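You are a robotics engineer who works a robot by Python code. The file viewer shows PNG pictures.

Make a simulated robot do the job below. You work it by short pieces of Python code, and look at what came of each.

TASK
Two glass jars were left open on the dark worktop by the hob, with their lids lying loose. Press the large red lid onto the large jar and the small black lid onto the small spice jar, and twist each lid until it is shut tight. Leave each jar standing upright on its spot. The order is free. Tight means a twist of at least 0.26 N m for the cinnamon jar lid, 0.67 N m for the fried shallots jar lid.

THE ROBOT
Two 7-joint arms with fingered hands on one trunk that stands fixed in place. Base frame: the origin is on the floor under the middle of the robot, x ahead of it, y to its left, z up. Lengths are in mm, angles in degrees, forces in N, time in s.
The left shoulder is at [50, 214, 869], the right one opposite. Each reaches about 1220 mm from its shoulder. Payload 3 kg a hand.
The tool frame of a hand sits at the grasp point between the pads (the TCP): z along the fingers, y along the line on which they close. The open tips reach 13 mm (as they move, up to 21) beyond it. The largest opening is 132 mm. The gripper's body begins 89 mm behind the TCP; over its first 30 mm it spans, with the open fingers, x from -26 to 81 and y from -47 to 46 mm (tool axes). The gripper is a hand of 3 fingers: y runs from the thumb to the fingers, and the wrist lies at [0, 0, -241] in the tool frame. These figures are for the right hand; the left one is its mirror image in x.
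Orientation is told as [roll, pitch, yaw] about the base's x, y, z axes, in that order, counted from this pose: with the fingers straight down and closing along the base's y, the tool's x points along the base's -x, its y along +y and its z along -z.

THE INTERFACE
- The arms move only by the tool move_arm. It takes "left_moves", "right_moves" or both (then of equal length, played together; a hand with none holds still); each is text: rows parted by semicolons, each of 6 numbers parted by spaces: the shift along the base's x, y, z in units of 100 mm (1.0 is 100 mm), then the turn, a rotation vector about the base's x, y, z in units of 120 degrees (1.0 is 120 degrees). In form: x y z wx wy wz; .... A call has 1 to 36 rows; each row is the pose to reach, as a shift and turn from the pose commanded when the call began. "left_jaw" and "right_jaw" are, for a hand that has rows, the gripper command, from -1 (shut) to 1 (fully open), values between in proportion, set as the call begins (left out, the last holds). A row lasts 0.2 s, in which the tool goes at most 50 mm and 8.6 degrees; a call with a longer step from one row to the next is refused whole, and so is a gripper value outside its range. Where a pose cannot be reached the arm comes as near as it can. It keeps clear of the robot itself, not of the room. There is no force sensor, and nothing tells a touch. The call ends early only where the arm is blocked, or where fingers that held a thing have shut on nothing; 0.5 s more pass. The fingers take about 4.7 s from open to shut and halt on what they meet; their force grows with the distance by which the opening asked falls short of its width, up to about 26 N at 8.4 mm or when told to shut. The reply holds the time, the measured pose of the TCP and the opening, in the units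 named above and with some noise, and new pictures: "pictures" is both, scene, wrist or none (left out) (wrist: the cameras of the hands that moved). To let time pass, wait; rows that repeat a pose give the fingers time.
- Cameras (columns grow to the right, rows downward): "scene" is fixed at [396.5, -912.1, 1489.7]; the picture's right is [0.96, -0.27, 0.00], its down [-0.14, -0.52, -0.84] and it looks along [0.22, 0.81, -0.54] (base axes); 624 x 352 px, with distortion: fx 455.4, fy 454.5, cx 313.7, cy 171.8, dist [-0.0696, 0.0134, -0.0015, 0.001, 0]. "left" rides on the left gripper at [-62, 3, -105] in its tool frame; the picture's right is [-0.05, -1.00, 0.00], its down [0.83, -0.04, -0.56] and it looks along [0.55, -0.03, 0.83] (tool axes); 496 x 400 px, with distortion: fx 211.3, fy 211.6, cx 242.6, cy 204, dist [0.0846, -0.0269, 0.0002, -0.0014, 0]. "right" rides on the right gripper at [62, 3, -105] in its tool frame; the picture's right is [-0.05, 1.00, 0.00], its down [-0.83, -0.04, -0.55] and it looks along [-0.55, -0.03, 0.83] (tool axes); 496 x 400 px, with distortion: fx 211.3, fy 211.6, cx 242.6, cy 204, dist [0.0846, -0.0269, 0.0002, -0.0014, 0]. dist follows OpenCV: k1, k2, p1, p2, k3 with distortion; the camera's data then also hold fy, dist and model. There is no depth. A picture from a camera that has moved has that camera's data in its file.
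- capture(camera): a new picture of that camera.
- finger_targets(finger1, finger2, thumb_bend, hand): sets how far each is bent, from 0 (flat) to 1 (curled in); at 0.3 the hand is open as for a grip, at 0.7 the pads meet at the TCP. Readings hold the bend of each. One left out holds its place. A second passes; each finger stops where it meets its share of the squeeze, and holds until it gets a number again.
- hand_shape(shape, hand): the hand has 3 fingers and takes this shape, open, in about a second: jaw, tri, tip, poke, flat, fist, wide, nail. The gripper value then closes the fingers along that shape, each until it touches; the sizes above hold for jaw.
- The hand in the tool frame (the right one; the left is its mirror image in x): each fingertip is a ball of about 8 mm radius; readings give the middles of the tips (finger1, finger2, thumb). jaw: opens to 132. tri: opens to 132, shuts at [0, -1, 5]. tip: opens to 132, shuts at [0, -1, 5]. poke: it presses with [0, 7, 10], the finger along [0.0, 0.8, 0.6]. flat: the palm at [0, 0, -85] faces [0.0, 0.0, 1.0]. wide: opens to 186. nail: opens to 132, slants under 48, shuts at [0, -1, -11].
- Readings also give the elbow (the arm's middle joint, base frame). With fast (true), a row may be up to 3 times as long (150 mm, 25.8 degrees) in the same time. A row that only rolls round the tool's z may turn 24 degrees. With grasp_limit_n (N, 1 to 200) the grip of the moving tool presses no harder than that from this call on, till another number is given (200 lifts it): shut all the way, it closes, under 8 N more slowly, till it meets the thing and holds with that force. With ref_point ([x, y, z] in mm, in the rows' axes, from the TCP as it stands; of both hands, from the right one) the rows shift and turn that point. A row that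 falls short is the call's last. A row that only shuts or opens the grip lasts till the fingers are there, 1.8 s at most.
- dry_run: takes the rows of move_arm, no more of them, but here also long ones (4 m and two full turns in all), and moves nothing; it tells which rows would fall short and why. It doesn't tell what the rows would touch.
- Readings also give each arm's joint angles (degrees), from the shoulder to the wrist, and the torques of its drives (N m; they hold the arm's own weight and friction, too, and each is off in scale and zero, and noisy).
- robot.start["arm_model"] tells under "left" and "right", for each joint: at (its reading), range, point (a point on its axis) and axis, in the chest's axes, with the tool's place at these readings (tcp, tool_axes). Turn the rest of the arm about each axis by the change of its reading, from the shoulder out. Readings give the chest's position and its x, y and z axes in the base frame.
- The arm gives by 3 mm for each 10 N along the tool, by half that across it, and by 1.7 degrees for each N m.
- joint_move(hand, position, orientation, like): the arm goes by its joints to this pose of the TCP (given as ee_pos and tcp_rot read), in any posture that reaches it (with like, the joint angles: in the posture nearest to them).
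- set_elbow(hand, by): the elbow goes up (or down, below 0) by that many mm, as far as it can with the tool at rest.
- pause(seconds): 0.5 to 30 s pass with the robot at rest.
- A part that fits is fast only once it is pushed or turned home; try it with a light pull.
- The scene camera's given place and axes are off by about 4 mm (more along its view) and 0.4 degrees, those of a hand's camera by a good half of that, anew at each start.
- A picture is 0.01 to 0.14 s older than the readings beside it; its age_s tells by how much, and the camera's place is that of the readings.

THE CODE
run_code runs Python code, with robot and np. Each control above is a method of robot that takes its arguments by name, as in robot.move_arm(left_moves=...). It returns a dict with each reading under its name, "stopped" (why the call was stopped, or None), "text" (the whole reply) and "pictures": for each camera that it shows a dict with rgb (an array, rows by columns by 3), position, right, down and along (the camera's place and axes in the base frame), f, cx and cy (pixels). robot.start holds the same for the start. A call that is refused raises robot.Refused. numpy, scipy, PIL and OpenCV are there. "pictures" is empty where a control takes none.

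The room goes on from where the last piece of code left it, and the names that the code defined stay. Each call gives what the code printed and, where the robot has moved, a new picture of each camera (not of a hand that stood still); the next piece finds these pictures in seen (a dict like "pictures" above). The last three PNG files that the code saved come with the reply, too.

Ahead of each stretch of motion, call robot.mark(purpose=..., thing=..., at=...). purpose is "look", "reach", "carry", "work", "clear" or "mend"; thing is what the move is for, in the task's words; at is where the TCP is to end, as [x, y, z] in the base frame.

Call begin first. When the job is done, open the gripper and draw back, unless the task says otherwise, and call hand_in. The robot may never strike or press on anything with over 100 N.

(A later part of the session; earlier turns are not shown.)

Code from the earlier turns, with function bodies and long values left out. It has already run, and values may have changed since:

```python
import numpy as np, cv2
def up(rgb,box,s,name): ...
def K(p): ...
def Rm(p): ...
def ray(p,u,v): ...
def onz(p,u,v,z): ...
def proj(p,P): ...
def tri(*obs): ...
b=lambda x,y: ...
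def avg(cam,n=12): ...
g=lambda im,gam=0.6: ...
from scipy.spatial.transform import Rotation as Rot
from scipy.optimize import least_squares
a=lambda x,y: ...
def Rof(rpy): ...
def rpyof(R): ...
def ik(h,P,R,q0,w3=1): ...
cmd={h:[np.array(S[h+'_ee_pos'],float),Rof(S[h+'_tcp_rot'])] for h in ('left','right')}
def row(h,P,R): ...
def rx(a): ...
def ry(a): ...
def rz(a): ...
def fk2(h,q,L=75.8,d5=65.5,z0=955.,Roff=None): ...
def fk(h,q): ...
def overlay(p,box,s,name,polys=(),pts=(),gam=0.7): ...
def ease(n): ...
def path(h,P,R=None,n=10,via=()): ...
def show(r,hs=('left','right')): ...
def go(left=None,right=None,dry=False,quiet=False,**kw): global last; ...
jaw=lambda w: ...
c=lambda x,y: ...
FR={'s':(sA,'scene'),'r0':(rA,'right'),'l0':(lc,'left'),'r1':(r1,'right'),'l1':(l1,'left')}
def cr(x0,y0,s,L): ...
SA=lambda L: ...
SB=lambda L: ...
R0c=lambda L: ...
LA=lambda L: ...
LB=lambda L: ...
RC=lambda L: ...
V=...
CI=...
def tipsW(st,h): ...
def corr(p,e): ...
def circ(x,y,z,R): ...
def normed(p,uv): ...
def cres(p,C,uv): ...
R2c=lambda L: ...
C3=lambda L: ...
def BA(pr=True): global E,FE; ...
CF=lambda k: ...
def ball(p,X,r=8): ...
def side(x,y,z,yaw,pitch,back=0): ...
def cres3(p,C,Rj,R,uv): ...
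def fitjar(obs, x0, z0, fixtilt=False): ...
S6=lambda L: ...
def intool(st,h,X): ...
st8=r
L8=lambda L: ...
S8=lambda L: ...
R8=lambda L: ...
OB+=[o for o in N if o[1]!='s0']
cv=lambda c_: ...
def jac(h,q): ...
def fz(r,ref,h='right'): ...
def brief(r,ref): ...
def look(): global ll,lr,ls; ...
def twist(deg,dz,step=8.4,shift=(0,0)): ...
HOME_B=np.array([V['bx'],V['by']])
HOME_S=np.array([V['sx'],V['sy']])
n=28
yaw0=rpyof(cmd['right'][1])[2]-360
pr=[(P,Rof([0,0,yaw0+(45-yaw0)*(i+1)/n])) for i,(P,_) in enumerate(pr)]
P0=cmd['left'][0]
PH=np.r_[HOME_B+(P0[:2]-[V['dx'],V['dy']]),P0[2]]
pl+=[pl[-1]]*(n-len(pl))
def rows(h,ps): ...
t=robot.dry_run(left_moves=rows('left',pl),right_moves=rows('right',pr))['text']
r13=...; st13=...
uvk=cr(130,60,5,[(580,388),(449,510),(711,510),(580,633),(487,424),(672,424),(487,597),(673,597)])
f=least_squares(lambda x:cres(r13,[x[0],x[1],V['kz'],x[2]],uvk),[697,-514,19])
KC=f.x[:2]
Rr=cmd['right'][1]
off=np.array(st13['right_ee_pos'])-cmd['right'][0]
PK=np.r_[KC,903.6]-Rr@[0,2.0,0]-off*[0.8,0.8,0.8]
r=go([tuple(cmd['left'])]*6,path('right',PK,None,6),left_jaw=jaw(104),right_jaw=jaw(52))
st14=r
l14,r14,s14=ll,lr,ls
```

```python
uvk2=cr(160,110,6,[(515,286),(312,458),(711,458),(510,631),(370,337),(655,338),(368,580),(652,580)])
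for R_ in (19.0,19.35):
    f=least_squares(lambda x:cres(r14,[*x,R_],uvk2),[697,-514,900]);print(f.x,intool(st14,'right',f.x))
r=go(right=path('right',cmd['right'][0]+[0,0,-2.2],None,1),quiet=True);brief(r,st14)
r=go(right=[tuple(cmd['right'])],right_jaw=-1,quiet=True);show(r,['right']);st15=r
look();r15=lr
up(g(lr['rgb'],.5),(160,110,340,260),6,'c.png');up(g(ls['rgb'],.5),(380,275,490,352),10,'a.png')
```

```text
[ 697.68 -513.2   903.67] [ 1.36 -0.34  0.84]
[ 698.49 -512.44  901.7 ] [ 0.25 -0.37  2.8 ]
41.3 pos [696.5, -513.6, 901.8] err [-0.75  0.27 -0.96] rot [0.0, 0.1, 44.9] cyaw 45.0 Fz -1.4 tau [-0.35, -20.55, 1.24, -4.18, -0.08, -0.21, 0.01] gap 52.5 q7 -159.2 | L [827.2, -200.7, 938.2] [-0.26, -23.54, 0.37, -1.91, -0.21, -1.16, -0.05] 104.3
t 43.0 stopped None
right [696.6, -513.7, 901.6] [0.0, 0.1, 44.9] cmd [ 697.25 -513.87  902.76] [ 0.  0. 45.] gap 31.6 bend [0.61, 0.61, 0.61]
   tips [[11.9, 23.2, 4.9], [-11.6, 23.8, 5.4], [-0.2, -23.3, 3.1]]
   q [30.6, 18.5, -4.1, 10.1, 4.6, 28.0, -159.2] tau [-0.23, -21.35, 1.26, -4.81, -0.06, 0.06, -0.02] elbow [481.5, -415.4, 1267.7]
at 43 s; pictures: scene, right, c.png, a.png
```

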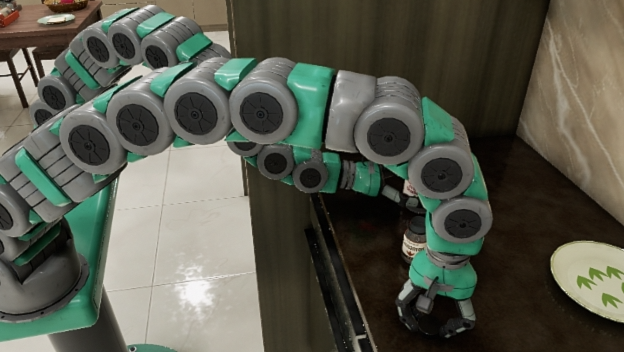

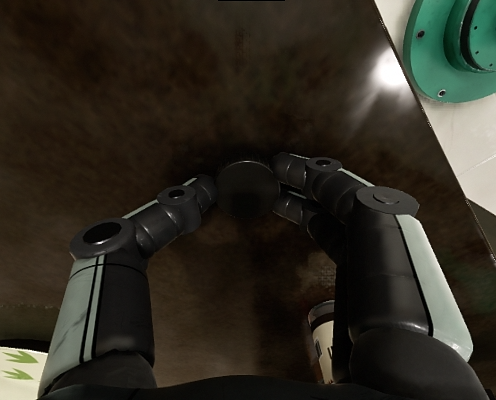

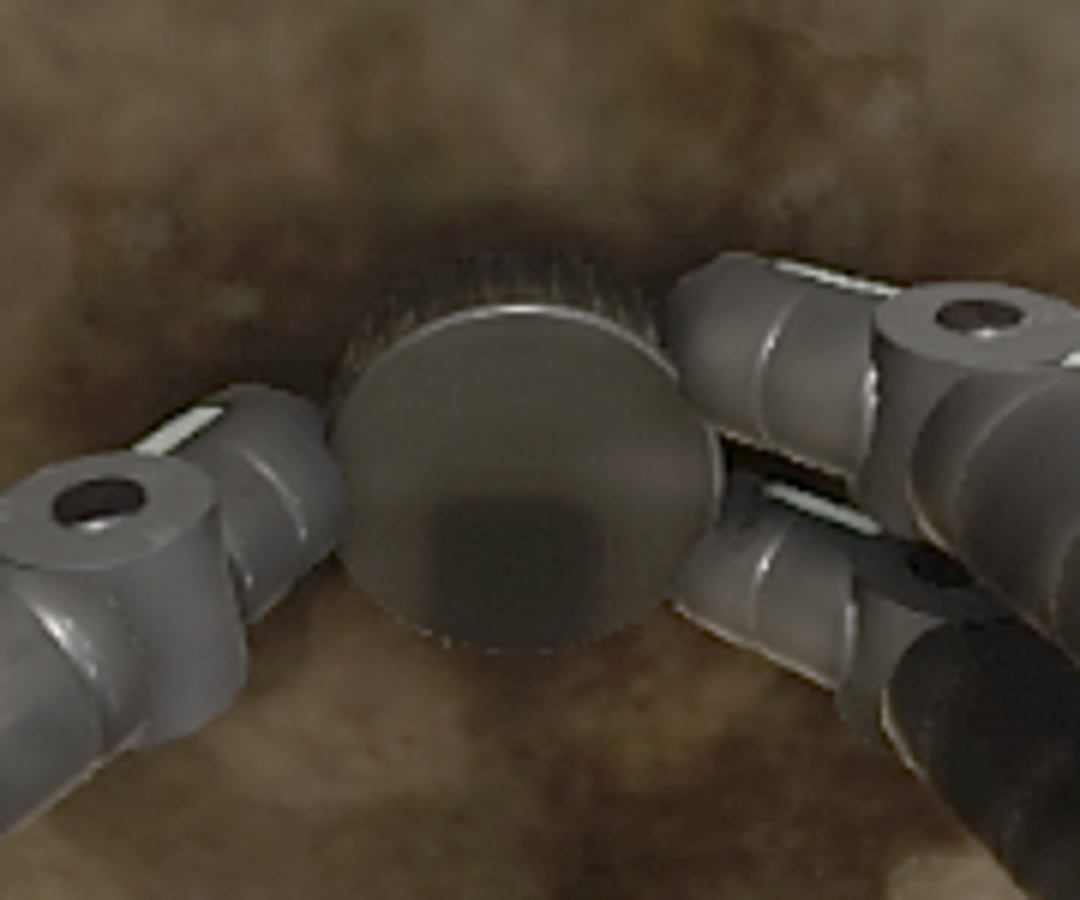

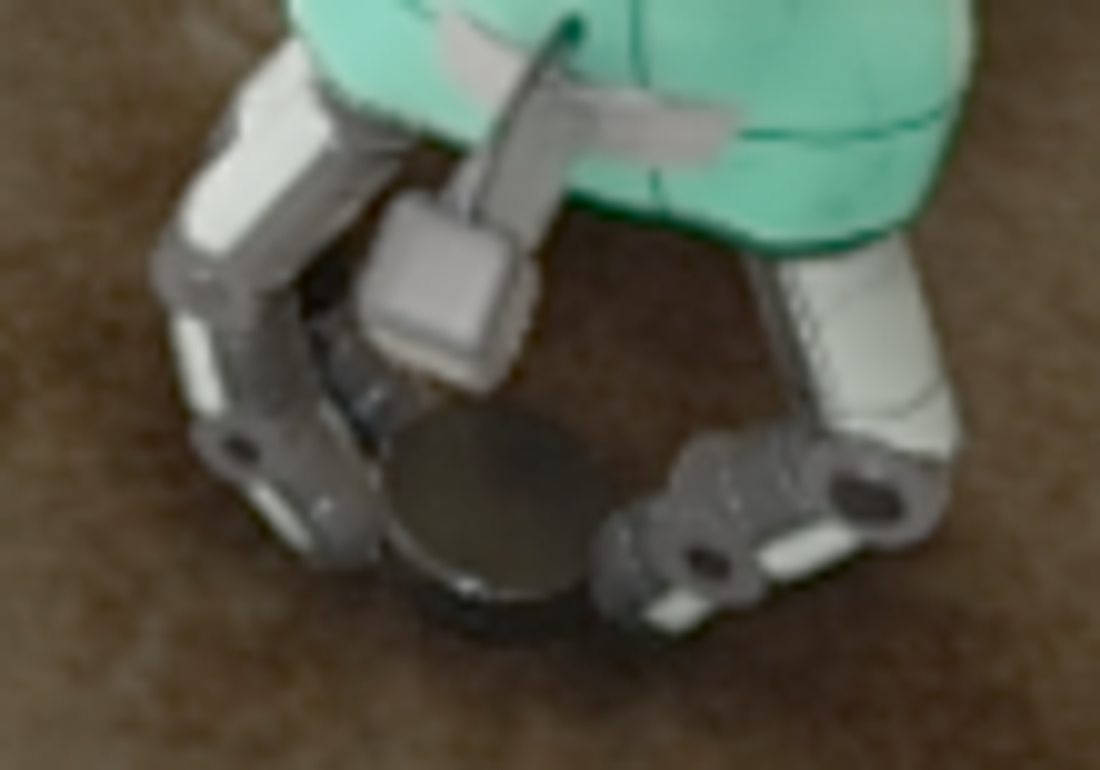

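```python
PLs,RLs=side(*HOME_S,924.5,-32,-76);PLs=PLs+[1.0,1.2,0]
pre=PLs-np.array([np.cos(np.radians(-32)),np.sin(np.radians(-32)),0])*45+[0,0,4]
pl=path('left',pre,RLs,18,via=[(690,-160,950),(615,-255,945)])
Rr=Rof([0,0,63]);PW=np.r_[HOME_S,1025]
pr=path('right',PW,Rr,18,via=[(697,-514,1000),(710,-450,1050)])
def clear(P,R,gap):
    w=gap/2+8;pts=[]
    for x,s in ((12,1),(-12,1),(0,-1)):
        A=np.array([[x,s*35,-85],[x,s*(0.45*w+40),-42],[x,s*(w+7),-14],[x,s*w,5]]);pts+=[A[i]*(1-t)+A[i+1]*t for i in range(3) for t in np.linspace(0,1,6)]
    W=np.array(pts)@R.T+P
    return (np.linalg.norm(W[:,:2]-HOME_B,axis=1).min()-39-10).round(),(np.linalg.norm(W[:,:2]-HOME_S,axis=1).min()-24-10).round()
cl=[clear(P,R,104) for P,R in pl];print(cl)
t=robot.dry_run(left_moves=rows('left',pl),right_moves=rows('right',pr))['text'];print(t)
if t.startswith('every') and np.min(cl)>6:
    robot.mark(purpose='reach',thing='small spice jar (black lid brought above it meanwhile)',at=PLs.round().tolist())
    r=go(pl,pr);st16=r
    l16=avg('left');look()
    overlay(ls,(320,130,490,300),6,'a.png',[(circ(*cv(c_)),(255,255,0)) for c_ in ('b0','b1','sr','s0')])
    overlay(ll,(130,0,370,280),5,'b.png',[(circ(*cv(c_)),(255,255,0)) for c_ in ('s0','s1','sr','st')])
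    up(g(lr['rgb'],.5),(160,70,340,260),6,'c.png')
```

```text
[(np.float64(12.0), np.float64(67.0)), (np.float64(15.0), np.float64(66.0)), (np.float64(21.0), np.float64(66.0)), (np.float64(29.0), np.float64(68.0)), (np.float64(40.0), np.float64(69.0)), (np.float64(50.0), np.float64(71.0)), (np.float64(61.0), np.float64(74.0)), (np.float64(70.0), np.float64(77.0)), (np.float64(77.0), np.float64(79.0)), (np.float64(81.0), np.float64(80.0)), (np.float64(84.0), np.float64(79.0)), (np.float64(84.0), np.float64(76.0)), (np.float64(83.0), np.float64(71.0)), (np.float64(80.0), np.float64(65.0)), (np.float64(77.0), np.float64(58.0)), (np.float64(74.0), np.float64(51.0)), (np.float64(71.0), np.float64(45.0)), (np.float64(68.0), np.float64(38.0))]
every row is in reach
left fingertips at the last pose, as now bent (base frame): [[745.0, -281.0, 939.0], [741.0, -278.0, 916.0], [678.0, -382.0, 928.0]]
right fingertips at the last pose, as now bent (base frame): [[722.0, -353.0, 1020.0], [732.0, -331.0, 1020.0], [768.0, -363.0, 1022.0]]
t 47.1 stopped None
left [708.1, -328.2, 928.9] [0.0, -76.1, -31.9] cmd [ 707.44 -327.07  929.23] [  0. -76. -32.] gap 104.3 bend [0.38, 0.38, 0.39]
   tips [[-12.5, 59.8, 5.2], [12.7, 59.8, 5.7], [-0.6, -61.5, 3.9]]
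   q [-37.5, 16.0, -8.9, 25.8, 21.1, -15.5, 91.8] tau [0.12, -22.65, 1.31, -1.98, 0.0, -0.9, -0.03] elbow [345.2, -108.8, 1200.0]
right [748.6, -353.0, 1025.1] [0.0, 0.2, 62.8] cmd [ 747.87 -352.38 1025.  ] [ 0.  0. 63.] gap 31.5 bend [0.61, 0.61, 0.61]
   tips [[11.9, 23.2, 4.9], [-11.6, 23.8, 5.4], [-0.2, -23.3, 3.1]]
   q [28.0, 19.1, -10.0, 2.7, 11.2, 36.7, -160.0] tau [-0.1, -19.37, 3.12, -4.2, 0.02, 0.13, -0.03] elbow [501.0, -320.6, 1298.7]
at 47 s; pictures: scene, right, left, a.png, b.png, c.png
```

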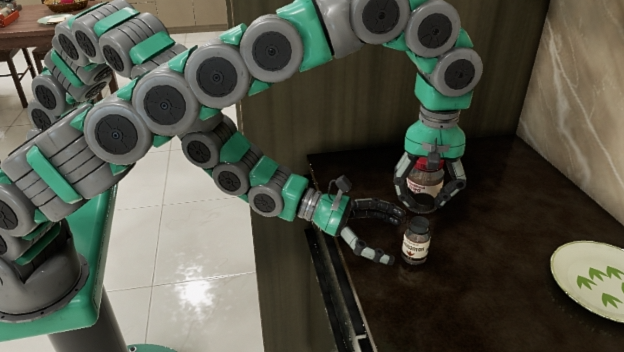

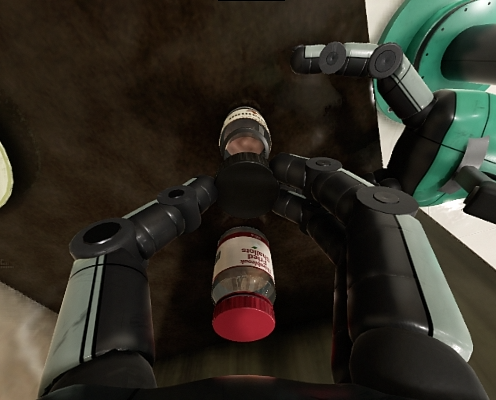

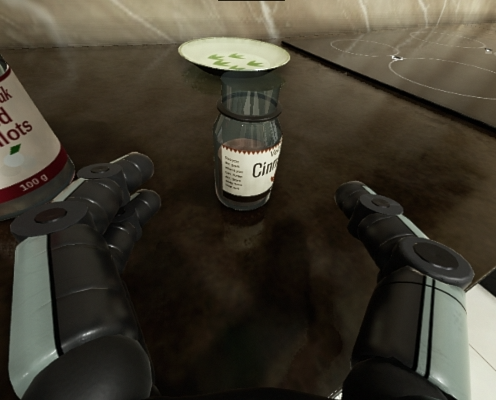

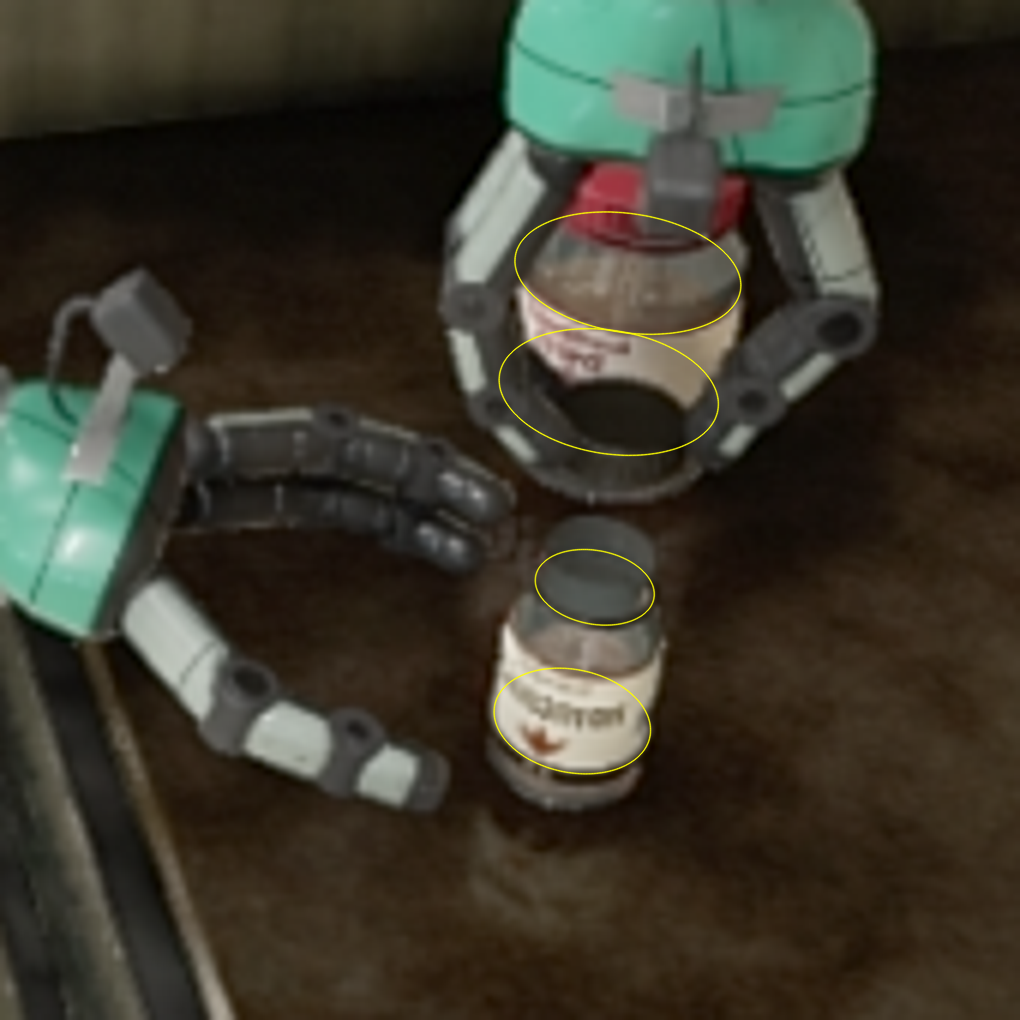

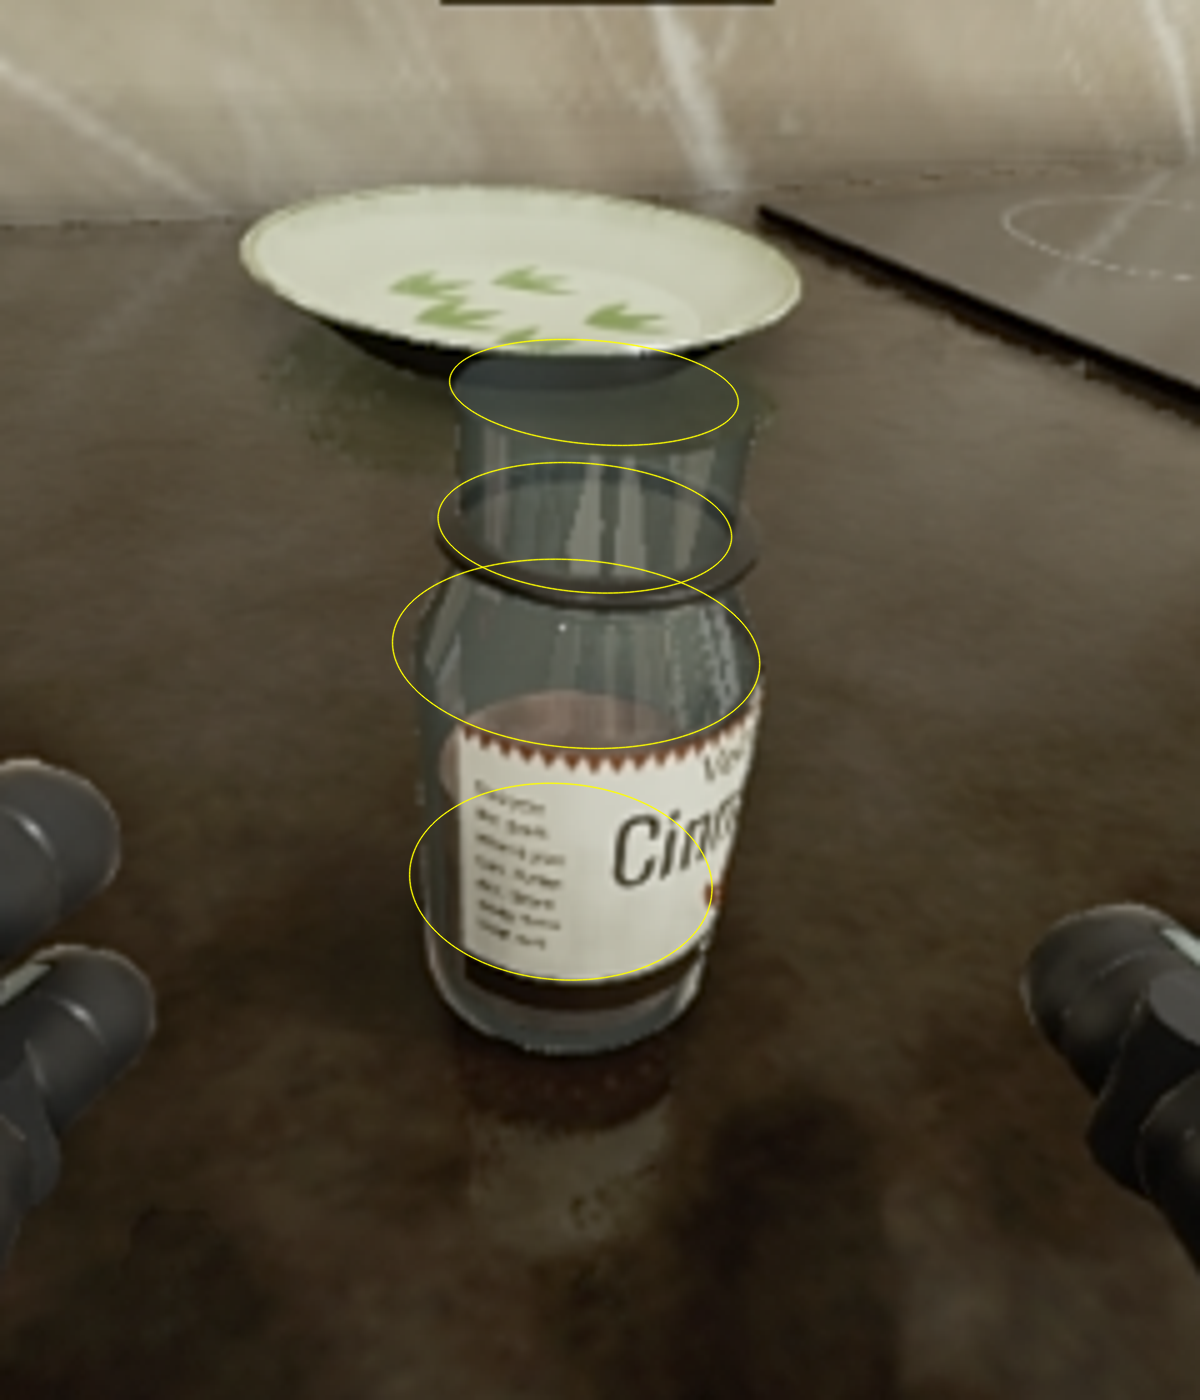

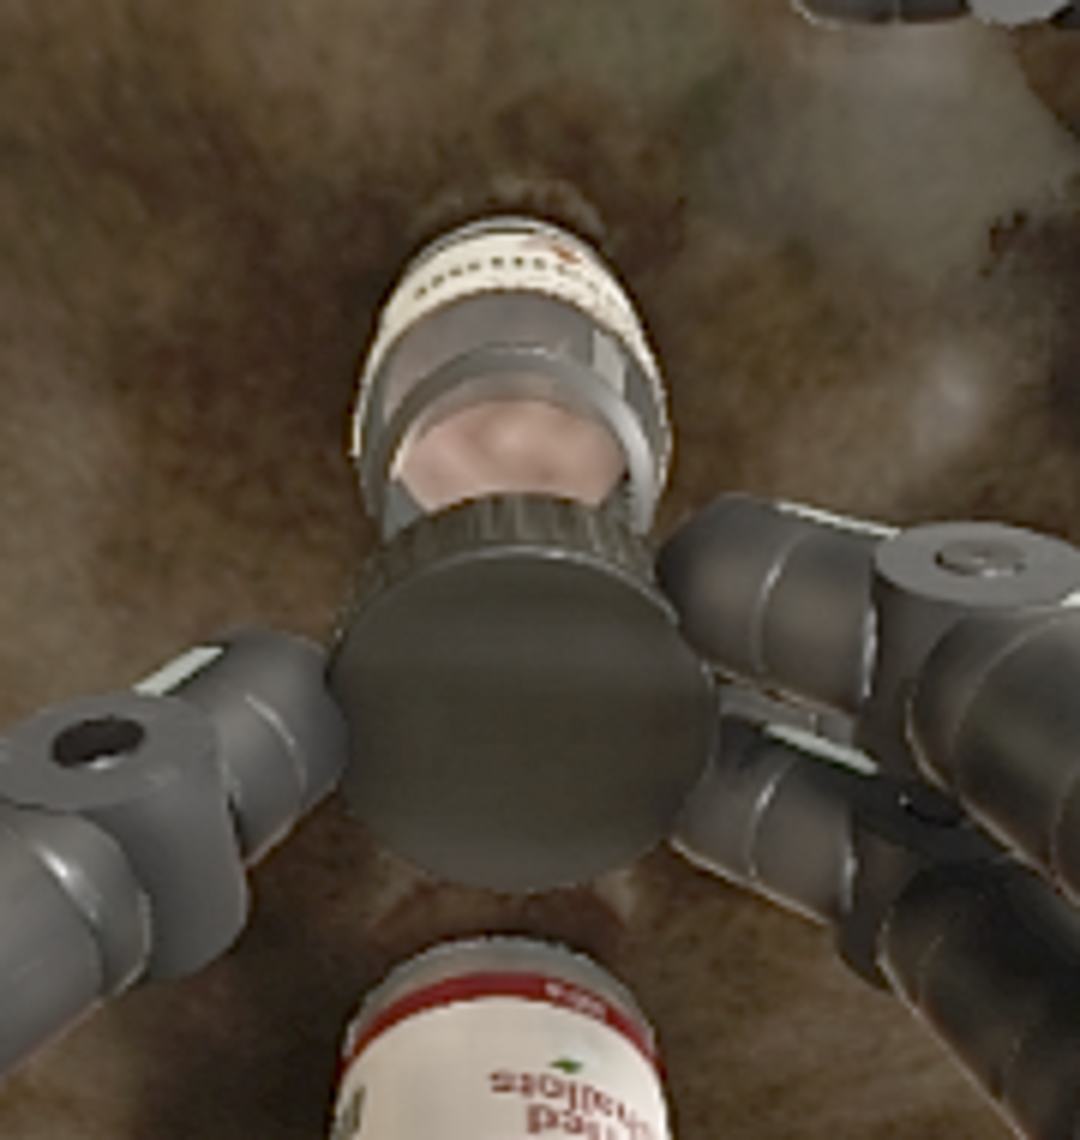

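```python
FR['l16']=(l16,'left');FR['r16']=(avg('right'),'right')
L16=lambda L:cr(130,0,5,L);R16=lambda L:cr(160,70,6,L)
V.update(sRo=19.2,szo=960);CI.update(so=('sx','sy','szo','sRo'))
OB+=[('l16','so',L16([(436,535),(470,576),(540,603),(620,610),(700,599),(755,560)])),('l16','s1',L16([(470,724),(530,745),(600,753),(680,744),(740,718)])),('l16','s0',L16([(470,950),(520,974),(580,981),(640,973),(685,951)])),('l16','st',L16([(480,420),(540,444),(620,455),(700,450)])),
('r16','s1',R16([(385,360),(430,312),(510,290),(590,312),(640,370)])),('r16','s0',R16([(440,257),(510,233),(560,240)])),('r16','so',R16([(520,345),(440,372),(390,440),(600,372),(650,440),(657,490)]))]
s=BA()
PLs,RLs=side(V['sx'],V['sy'],924.5,-32,-76);off=np.array(st16['left_ee_pos'])-cmd['left'][0];PLs=PLs-off*[.7,.7,0]+RLs@[0,0.5,0]
r=go(path('left',PLs,RLs,6),left_jaw=jaw(66),quiet=True);show(r,['left']);st17=r
look();print(intool(r,'left',[V['sx'],V['sy'],924.5]))
overlay(ll,(130,0,370,280),5,'b.png',[(circ(*cv(c_)),(255,255,0)) for c_ in ('s0','s1','so','st')]);up(g(lr['rgb'],.5),(160,50,380,260),5,'c.png')
```

```text
T=888.6(0.7) rx=716.3(0.4) ry=-213.7(0.4) rz=902.1(0.7) rR=32.9(0.1) bx=833.3(0.6) by=-202.1(0.5) bzr=993.3(0.6) bRr=31.7(0.2) bzt=1006.5(0.6) bRn=29.9(0.1) bl1=964.4(0.7) bl0=912.8(0.7) bR=39.2(0.3) sx=747.0(0.6) sy=-352.4(0.5) szr=960.8(0.7) sRr=17.7(0.2) szt=974.4(0.7) sRn=16.2(0.2) kx=696.1(0.7) ky=-513.8(0.8) kz=900.4(0.8) kR=19.2(0.2) sl1=944.6(0.7) sl0=905.9(0.8) sR=23.1(0.3) wx=490.6(4.0) wy=88.8(4.5) gx=803.9(1.2) gy=-228.5(0.6) gz=932.5(1.3) cx=722.5(0.7) cy=-178.6(0.7) dx=723.2(0.5) dy=-177.9(0.5) lx=721.0(0.5) ly=-179.7(0.5) lz=1029.7(0.7) bRo=33.4(0.2) bzo=992.5(0.6) sRo=19.3(0.2) szo=960.1(0.7)
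{'scene': array([ 1.1 , -0.41,  0.39, -0.46, -0.06, -0.09]), 'left': array([-2.16, -1.59,  0.55,  0.05,  0.2 , -0.05]), 'right': array([-0.4 ,  0.52, -0.88, -0.05,  0.16,  0.03])} rms 1.0214546879680078
t 49.2 stopped None
left [743.9, -352.6, 924.2] [0.0, -76.1, -31.9] cmd [ 743.53 -350.87  925.23] [  0. -76. -32.] gap 65.2 bend [0.5, 0.5, 0.5]
   tips [[-11.6, 41.6, 5.2], [12.1, 40.4, 4.8], [0.1, -42.4, 3.7]]
   q [-35.3, 17.8, -8.8, 22.8, 22.3, -13.6, 87.6] tau [-0.01, -23.48, 1.08, -2.6, -0.1, -1.02, -0.01] elbow [370.6, -112.1, 1183.8]
[-0.89  1.84  2.35]
at 49 s; pictures: scene, left, b.png, c.png
```

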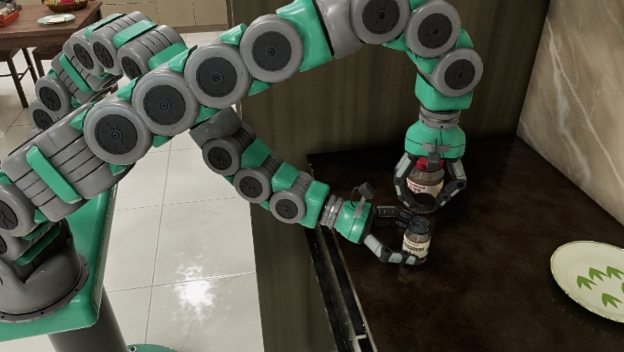

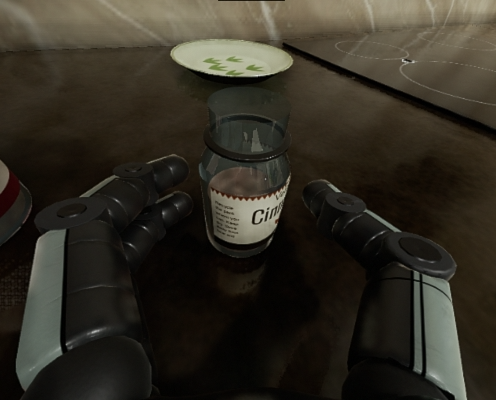

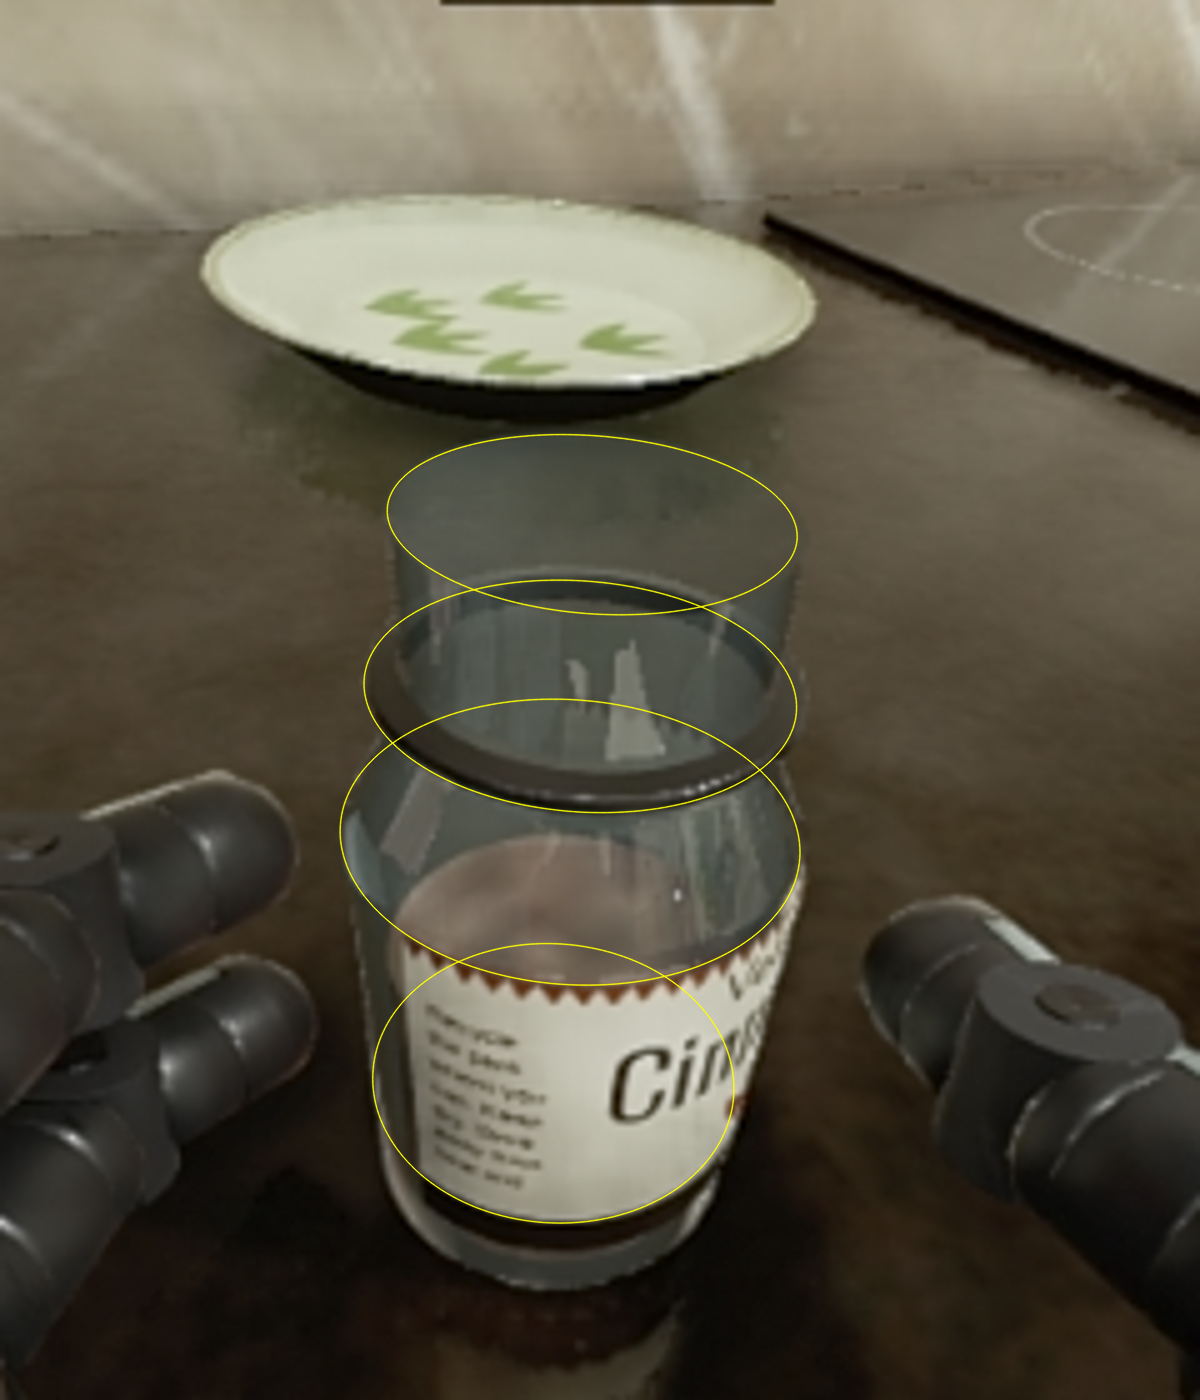

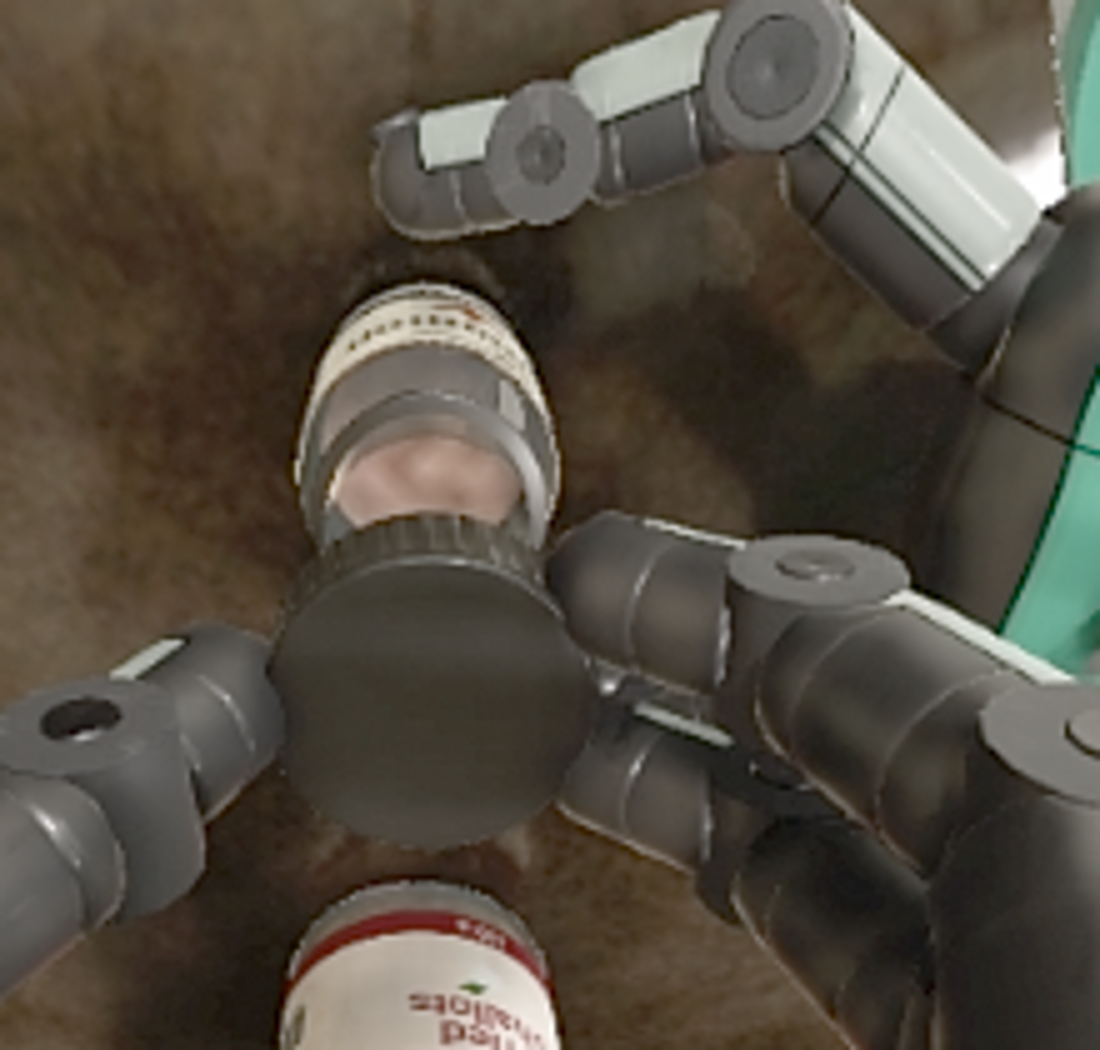

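```python
r=go([tuple(cmd['left'])],left_jaw=-1,quiet=True)
LID=np.array([0.1,1.5,0]);Rr=Rof([0,0,67])
P=np.array([V['sx'],V['sy'],995.5])-Rr@LID-[0.4,0,0]
robot.mark(purpose='carry',thing='small black lid',at=[round(P[0]),round(P[1]),980])
r=go(right=path('right',P,Rr,4));st18=r
s18=avg('scene');l18=avg('left',20);r18=avg('right',20)
up(g(l18['rgb'],.5),(150,0,350,270),5,'a.png');up(g(s18['rgb'],.5),(380,190,455,275),12,'b.png');up(g(r18['rgb'],.5),(180,95,320,235),8,'c.png')
```

```text
t 52.7 stopped None
left [743.5, -352.6, 924.6] [0.0, -76.1, -32.0] cmd [ 743.53 -350.87  925.23] [  0. -76. -32.] gap 40.7 bend [0.58, 0.58, 0.58]
   tips [[-12.2, 28.3, 5.8], [12.5, 28.8, 4.9], [-0.2, -27.3, 2.9]]
   q [-35.4, 17.8, -8.8, 22.8, 22.3, -13.6, 87.6] tau [-0.47, -23.05, 0.84, -1.9, -0.06, -0.86, -0.03] elbow [370.6, -112.1, 1183.8]
right [747.5, -354.6, 993.9] [-0.1, 0.1, 66.9] cmd [ 748.01 -352.85  995.5 ] [ 0.  0. 67.] gap 32.2 bend [0.62, 0.61, 0.61]
   tips [[11.9, 21.4, 5.4], [-12.2, 22.5, 3.1], [-0.2, -23.3, 3.1]]
   q [29.0, 18.5, -11.0, 4.9, 12.4, 34.2, -164.6] tau [-0.5, -20.4, 3.5, -5.1, -0.03, 0.17, 0.03] elbow [501.0, -319.2, 1296.1]
at 53 s; pictures: scene, right, left, a.png, b.png, c.png
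```

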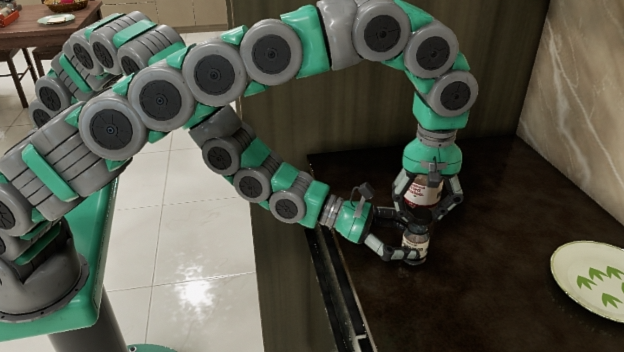

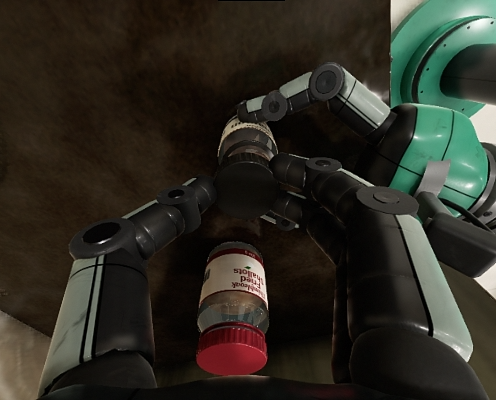

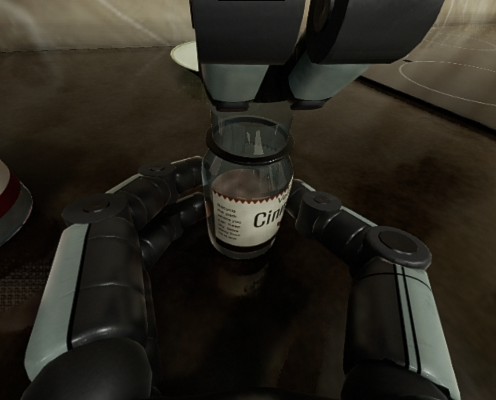

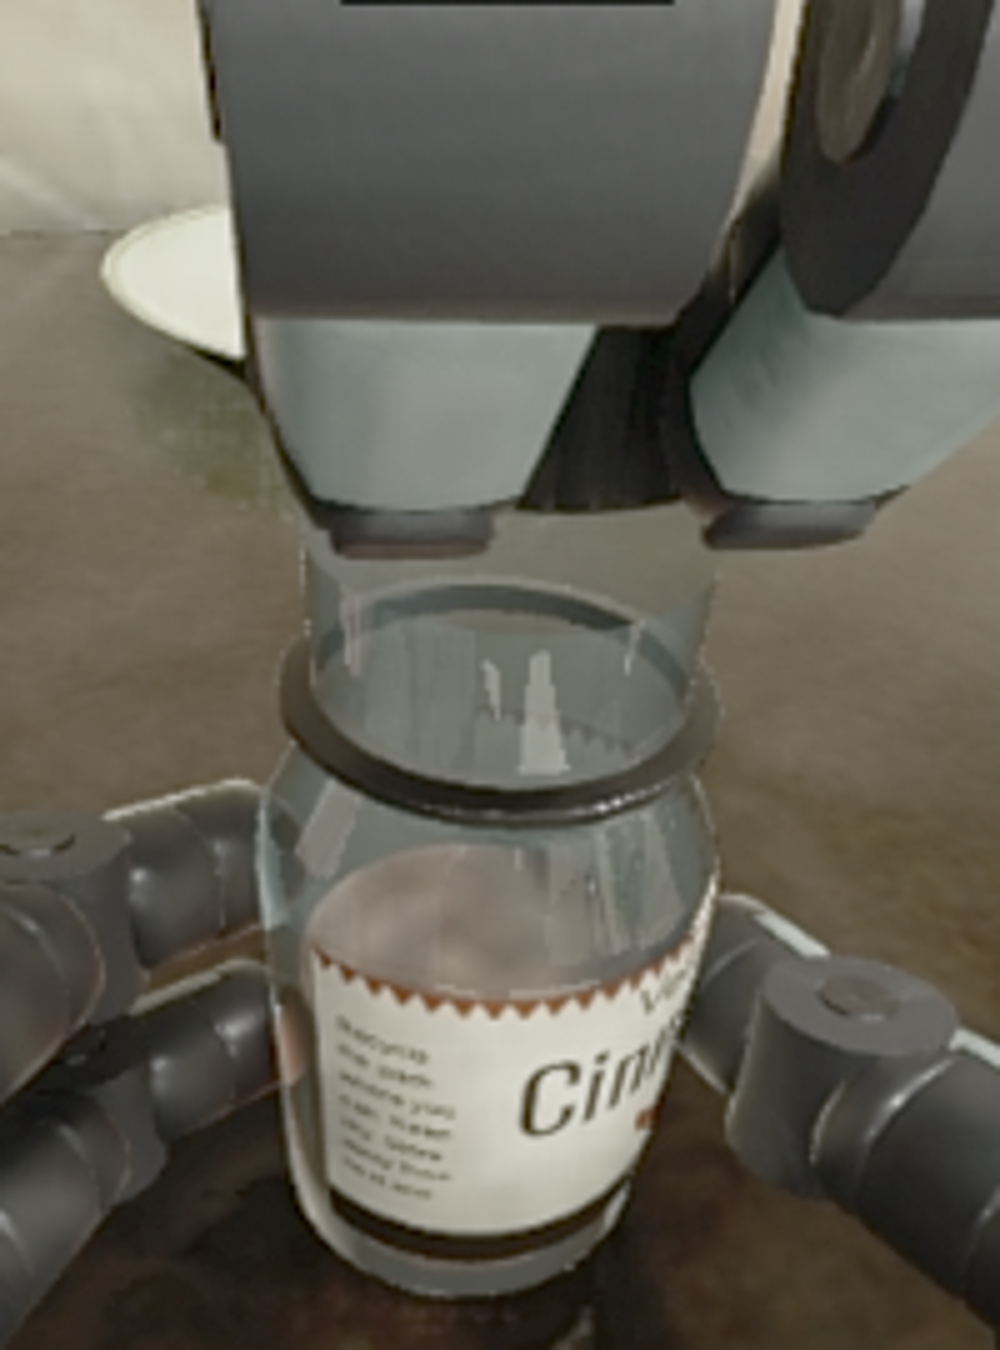

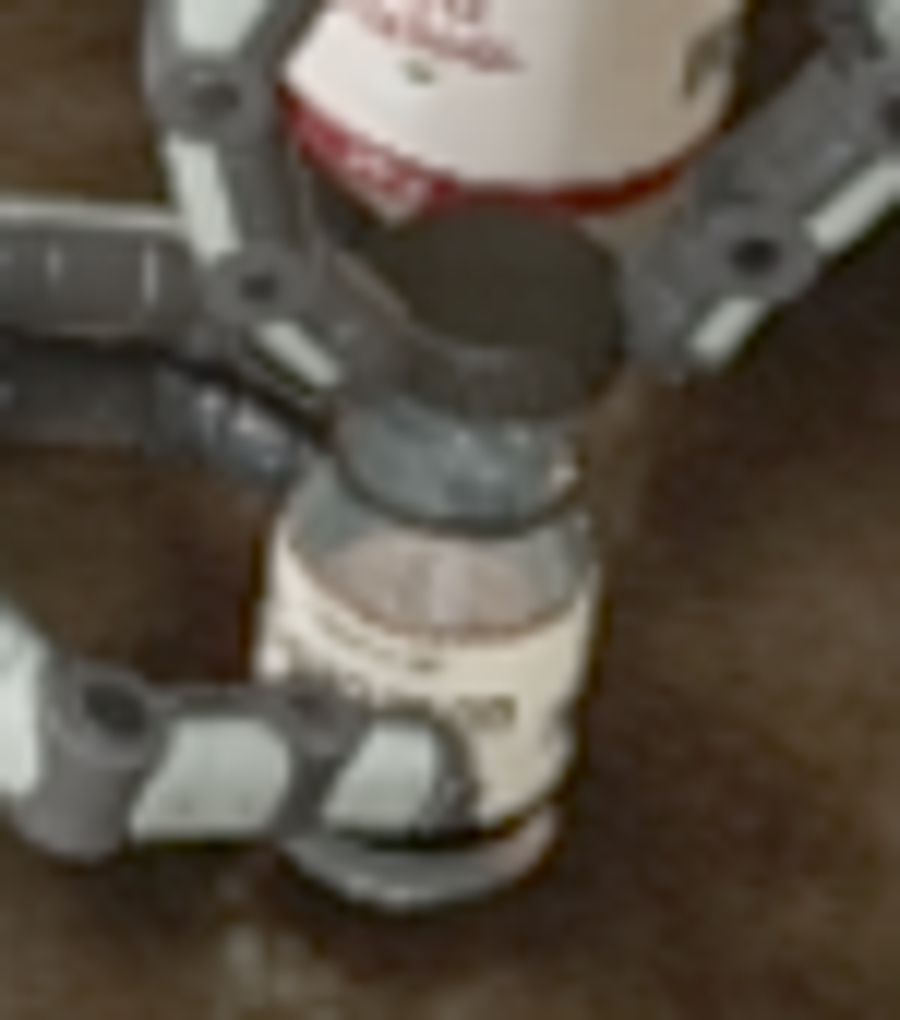

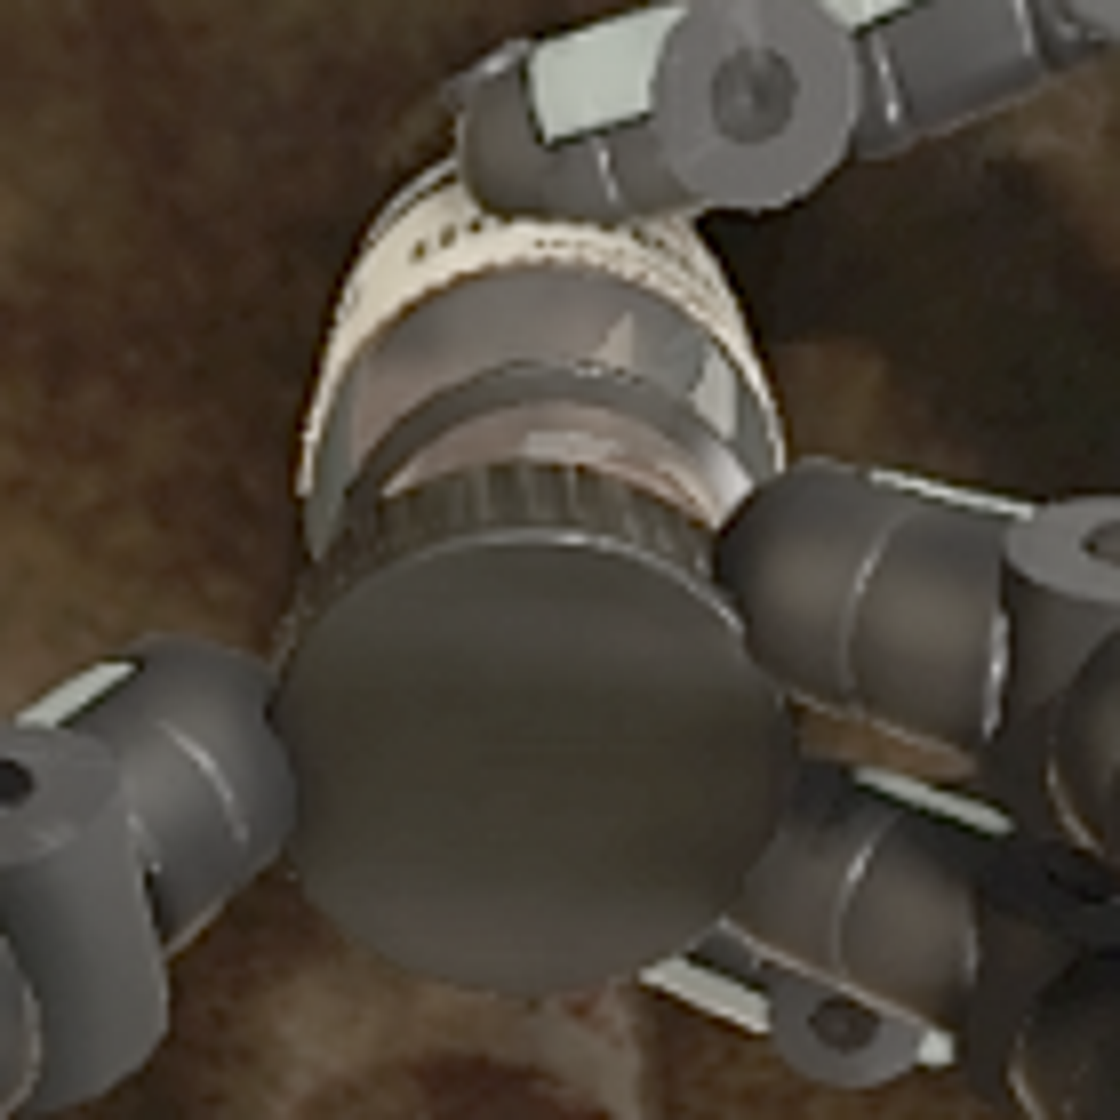

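```python
FR['l18']=(l18,'left');FR['r18']=(r18,'right')
L18=lambda L:cr(150,0,5,L);S18=lambda L:cr(380,190,12,L);R18=lambda L:cr(180,95,8,L)
V.update(ex=746,ey=-353,mx=746,my=-354,mz=994,mh=12.5)
CI.update(eo=('ex','ey','szo','sRo'),er=('ex','ey','szr','sRr'),et=('ex','ey','szt','sRn'),e1=('ex','ey','sl1','sR'),e0=('ex','ey','sl0','sR'),mt=('mx','my','mz','kR'),mb=('mx','my','mz-mh','kR'))
N=[('l18','eo',L18([(277,695),(305,755),(390,805),(510,825),(620,812),(695,770),(720,715)])),('l18','e1',L18([(320,950),(400,987),(500,1000),(600,987),(680,945)])),('l18','e0',L18([(335,1188),(400,1224),(480,1235),(560,1221),(620,1183)])),('l18','et',L18([(350,590),(440,618),(540,627),(640,618),(690,597)])),
('l18','mb',L18([(525,511),(590,514),(670,504)])),
('r18','mt',R18([(545,530),(420,556),(325,622),(272,730),(310,880),(400,960),(530,995),(640,967),(792,760),(735,618),(650,555)])),('r18','mb',R18([(540,463),(440,477),(380,503),(630,480),(700,522)])),
('r18','eo',R18([(545,360),(450,385),(380,445),(345,500),(650,385),(730,450)])),('r18','e1',R18([(325,420),(380,330),(460,277),(550,262),(640,287),(720,355),(765,430)])),
('s','mt',S18([(500,198),(420,215),(580,222),(622,290),(570,345),(490,348)])),('s','mb',S18([(500,422),(560,412)])),('s','er',S18([(340,465),(390,512),(470,532),(540,520),(575,495)])),('s','e1',S18([(310,580),(380,625),(470,638),(550,615)]))]
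OB+=N;s=BA()
print('lid in tool',intool(st18,'right',[V['mx'],V['my'],V['mz']]),FE['l18'],FE['r18'])
print('jar 3d',fitjar([(CF(f),cv(c_)[2],cv(c_)[3],uv,.4) for f,c_,uv in N if c_[0]=='e'],[746,-353,974],V['szt']))
print('lid 3d',fitjar([(CF(f),cv(c_)[2],cv(c_)[3],uv,.4) for f,c_,uv in N if c_[0]=='m'],[746,-353,V['mz']-V['mh']],V['mz']-V['mh']))
overlay(CF('l18'),(150,0,350,270),5,'a.png',[(circ(*cv(c_)),(255,255,0)) for c_ in ('et','eo','e1','e0','mb')],gam=.5)
overlay(CF('r18'),(180,95,320,235),8,'b.png',[(circ(*cv(c_)),(255,255,0)) for c_ in ('eo','e1','mt','mb')],gam=.5)
```

```text
T=888.3(0.7) rx=716.4(0.4) ry=-213.6(0.4) rz=902.0(0.7) rR=32.9(0.1) bx=833.6(0.6) by=-202.1(0.5) bzr=993.2(0.6) bRr=31.7(0.2) bzt=1006.4(0.6) bRn=30.0(0.1) bl1=964.2(0.7) bl0=912.6(0.7) bR=39.2(0.3) sx=747.2(0.5) sy=-352.5(0.5) szr=960.5(0.7) sRr=17.8(0.2) szt=974.3(0.6) sRn=16.4(0.2) kx=696.3(0.7) ky=-514.1(0.7) kz=900.1(0.8) kR=18.9(0.1) sl1=944.2(0.7) sl0=905.6(0.7) sR=23.0(0.2) wx=490.7(4.0) wy=88.9(4.4) gx=804.2(1.2) gy=-228.5(0.6) gz=932.3(1.3) cx=722.8(0.7) cy=-178.5(0.7) dx=723.5(0.5) dy=-177.8(0.5) lx=721.2(0.5) ly=-179.6(0.5) lz=1029.7(0.7) bRo=33.4(0.2) bzo=992.4(0.6) sRo=19.4(0.1) szo=960.0(0.7) ex=745.1(0.6) ey=-352.5(0.5) mx=746.8(0.6) my=-353.6(0.6) mz=995.5(0.7) mh=13.4(0.4)
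{'scene': array([ 1.95,  0.75, -0.58, -0.39, -0.1 , -0.05]), 'left': array([-2.39, -1.56,  0.93,  0.07,  0.16,  0.01]), 'right': array([-0.24,  0.79, -0.95, -0.02,  0.15,  0.07])} rms 1.0253436112895278
lid in tool [-0.67  1.07 -1.59] [-0.23 -0.03  0.36  0.01 -0.09  0.04] [ 1.12  0.43 -0.17 -0.04  0.13  0.02]
jar 3d (array([ 745.13, -352.46,  974.25,   -0.31,    0.18]), np.float64(0.95), array([0.12, 0.09, 0.11, 0.18, 0.16]))
lid 3d (array([ 746.86, -353.7 ,  982.26,   -0.38,   -0.57]), np.float64(0.87), array([0.14, 0.19, 0.19, 0.59, 0.68]))
at 53 s; pictures: a.png, b.png
```

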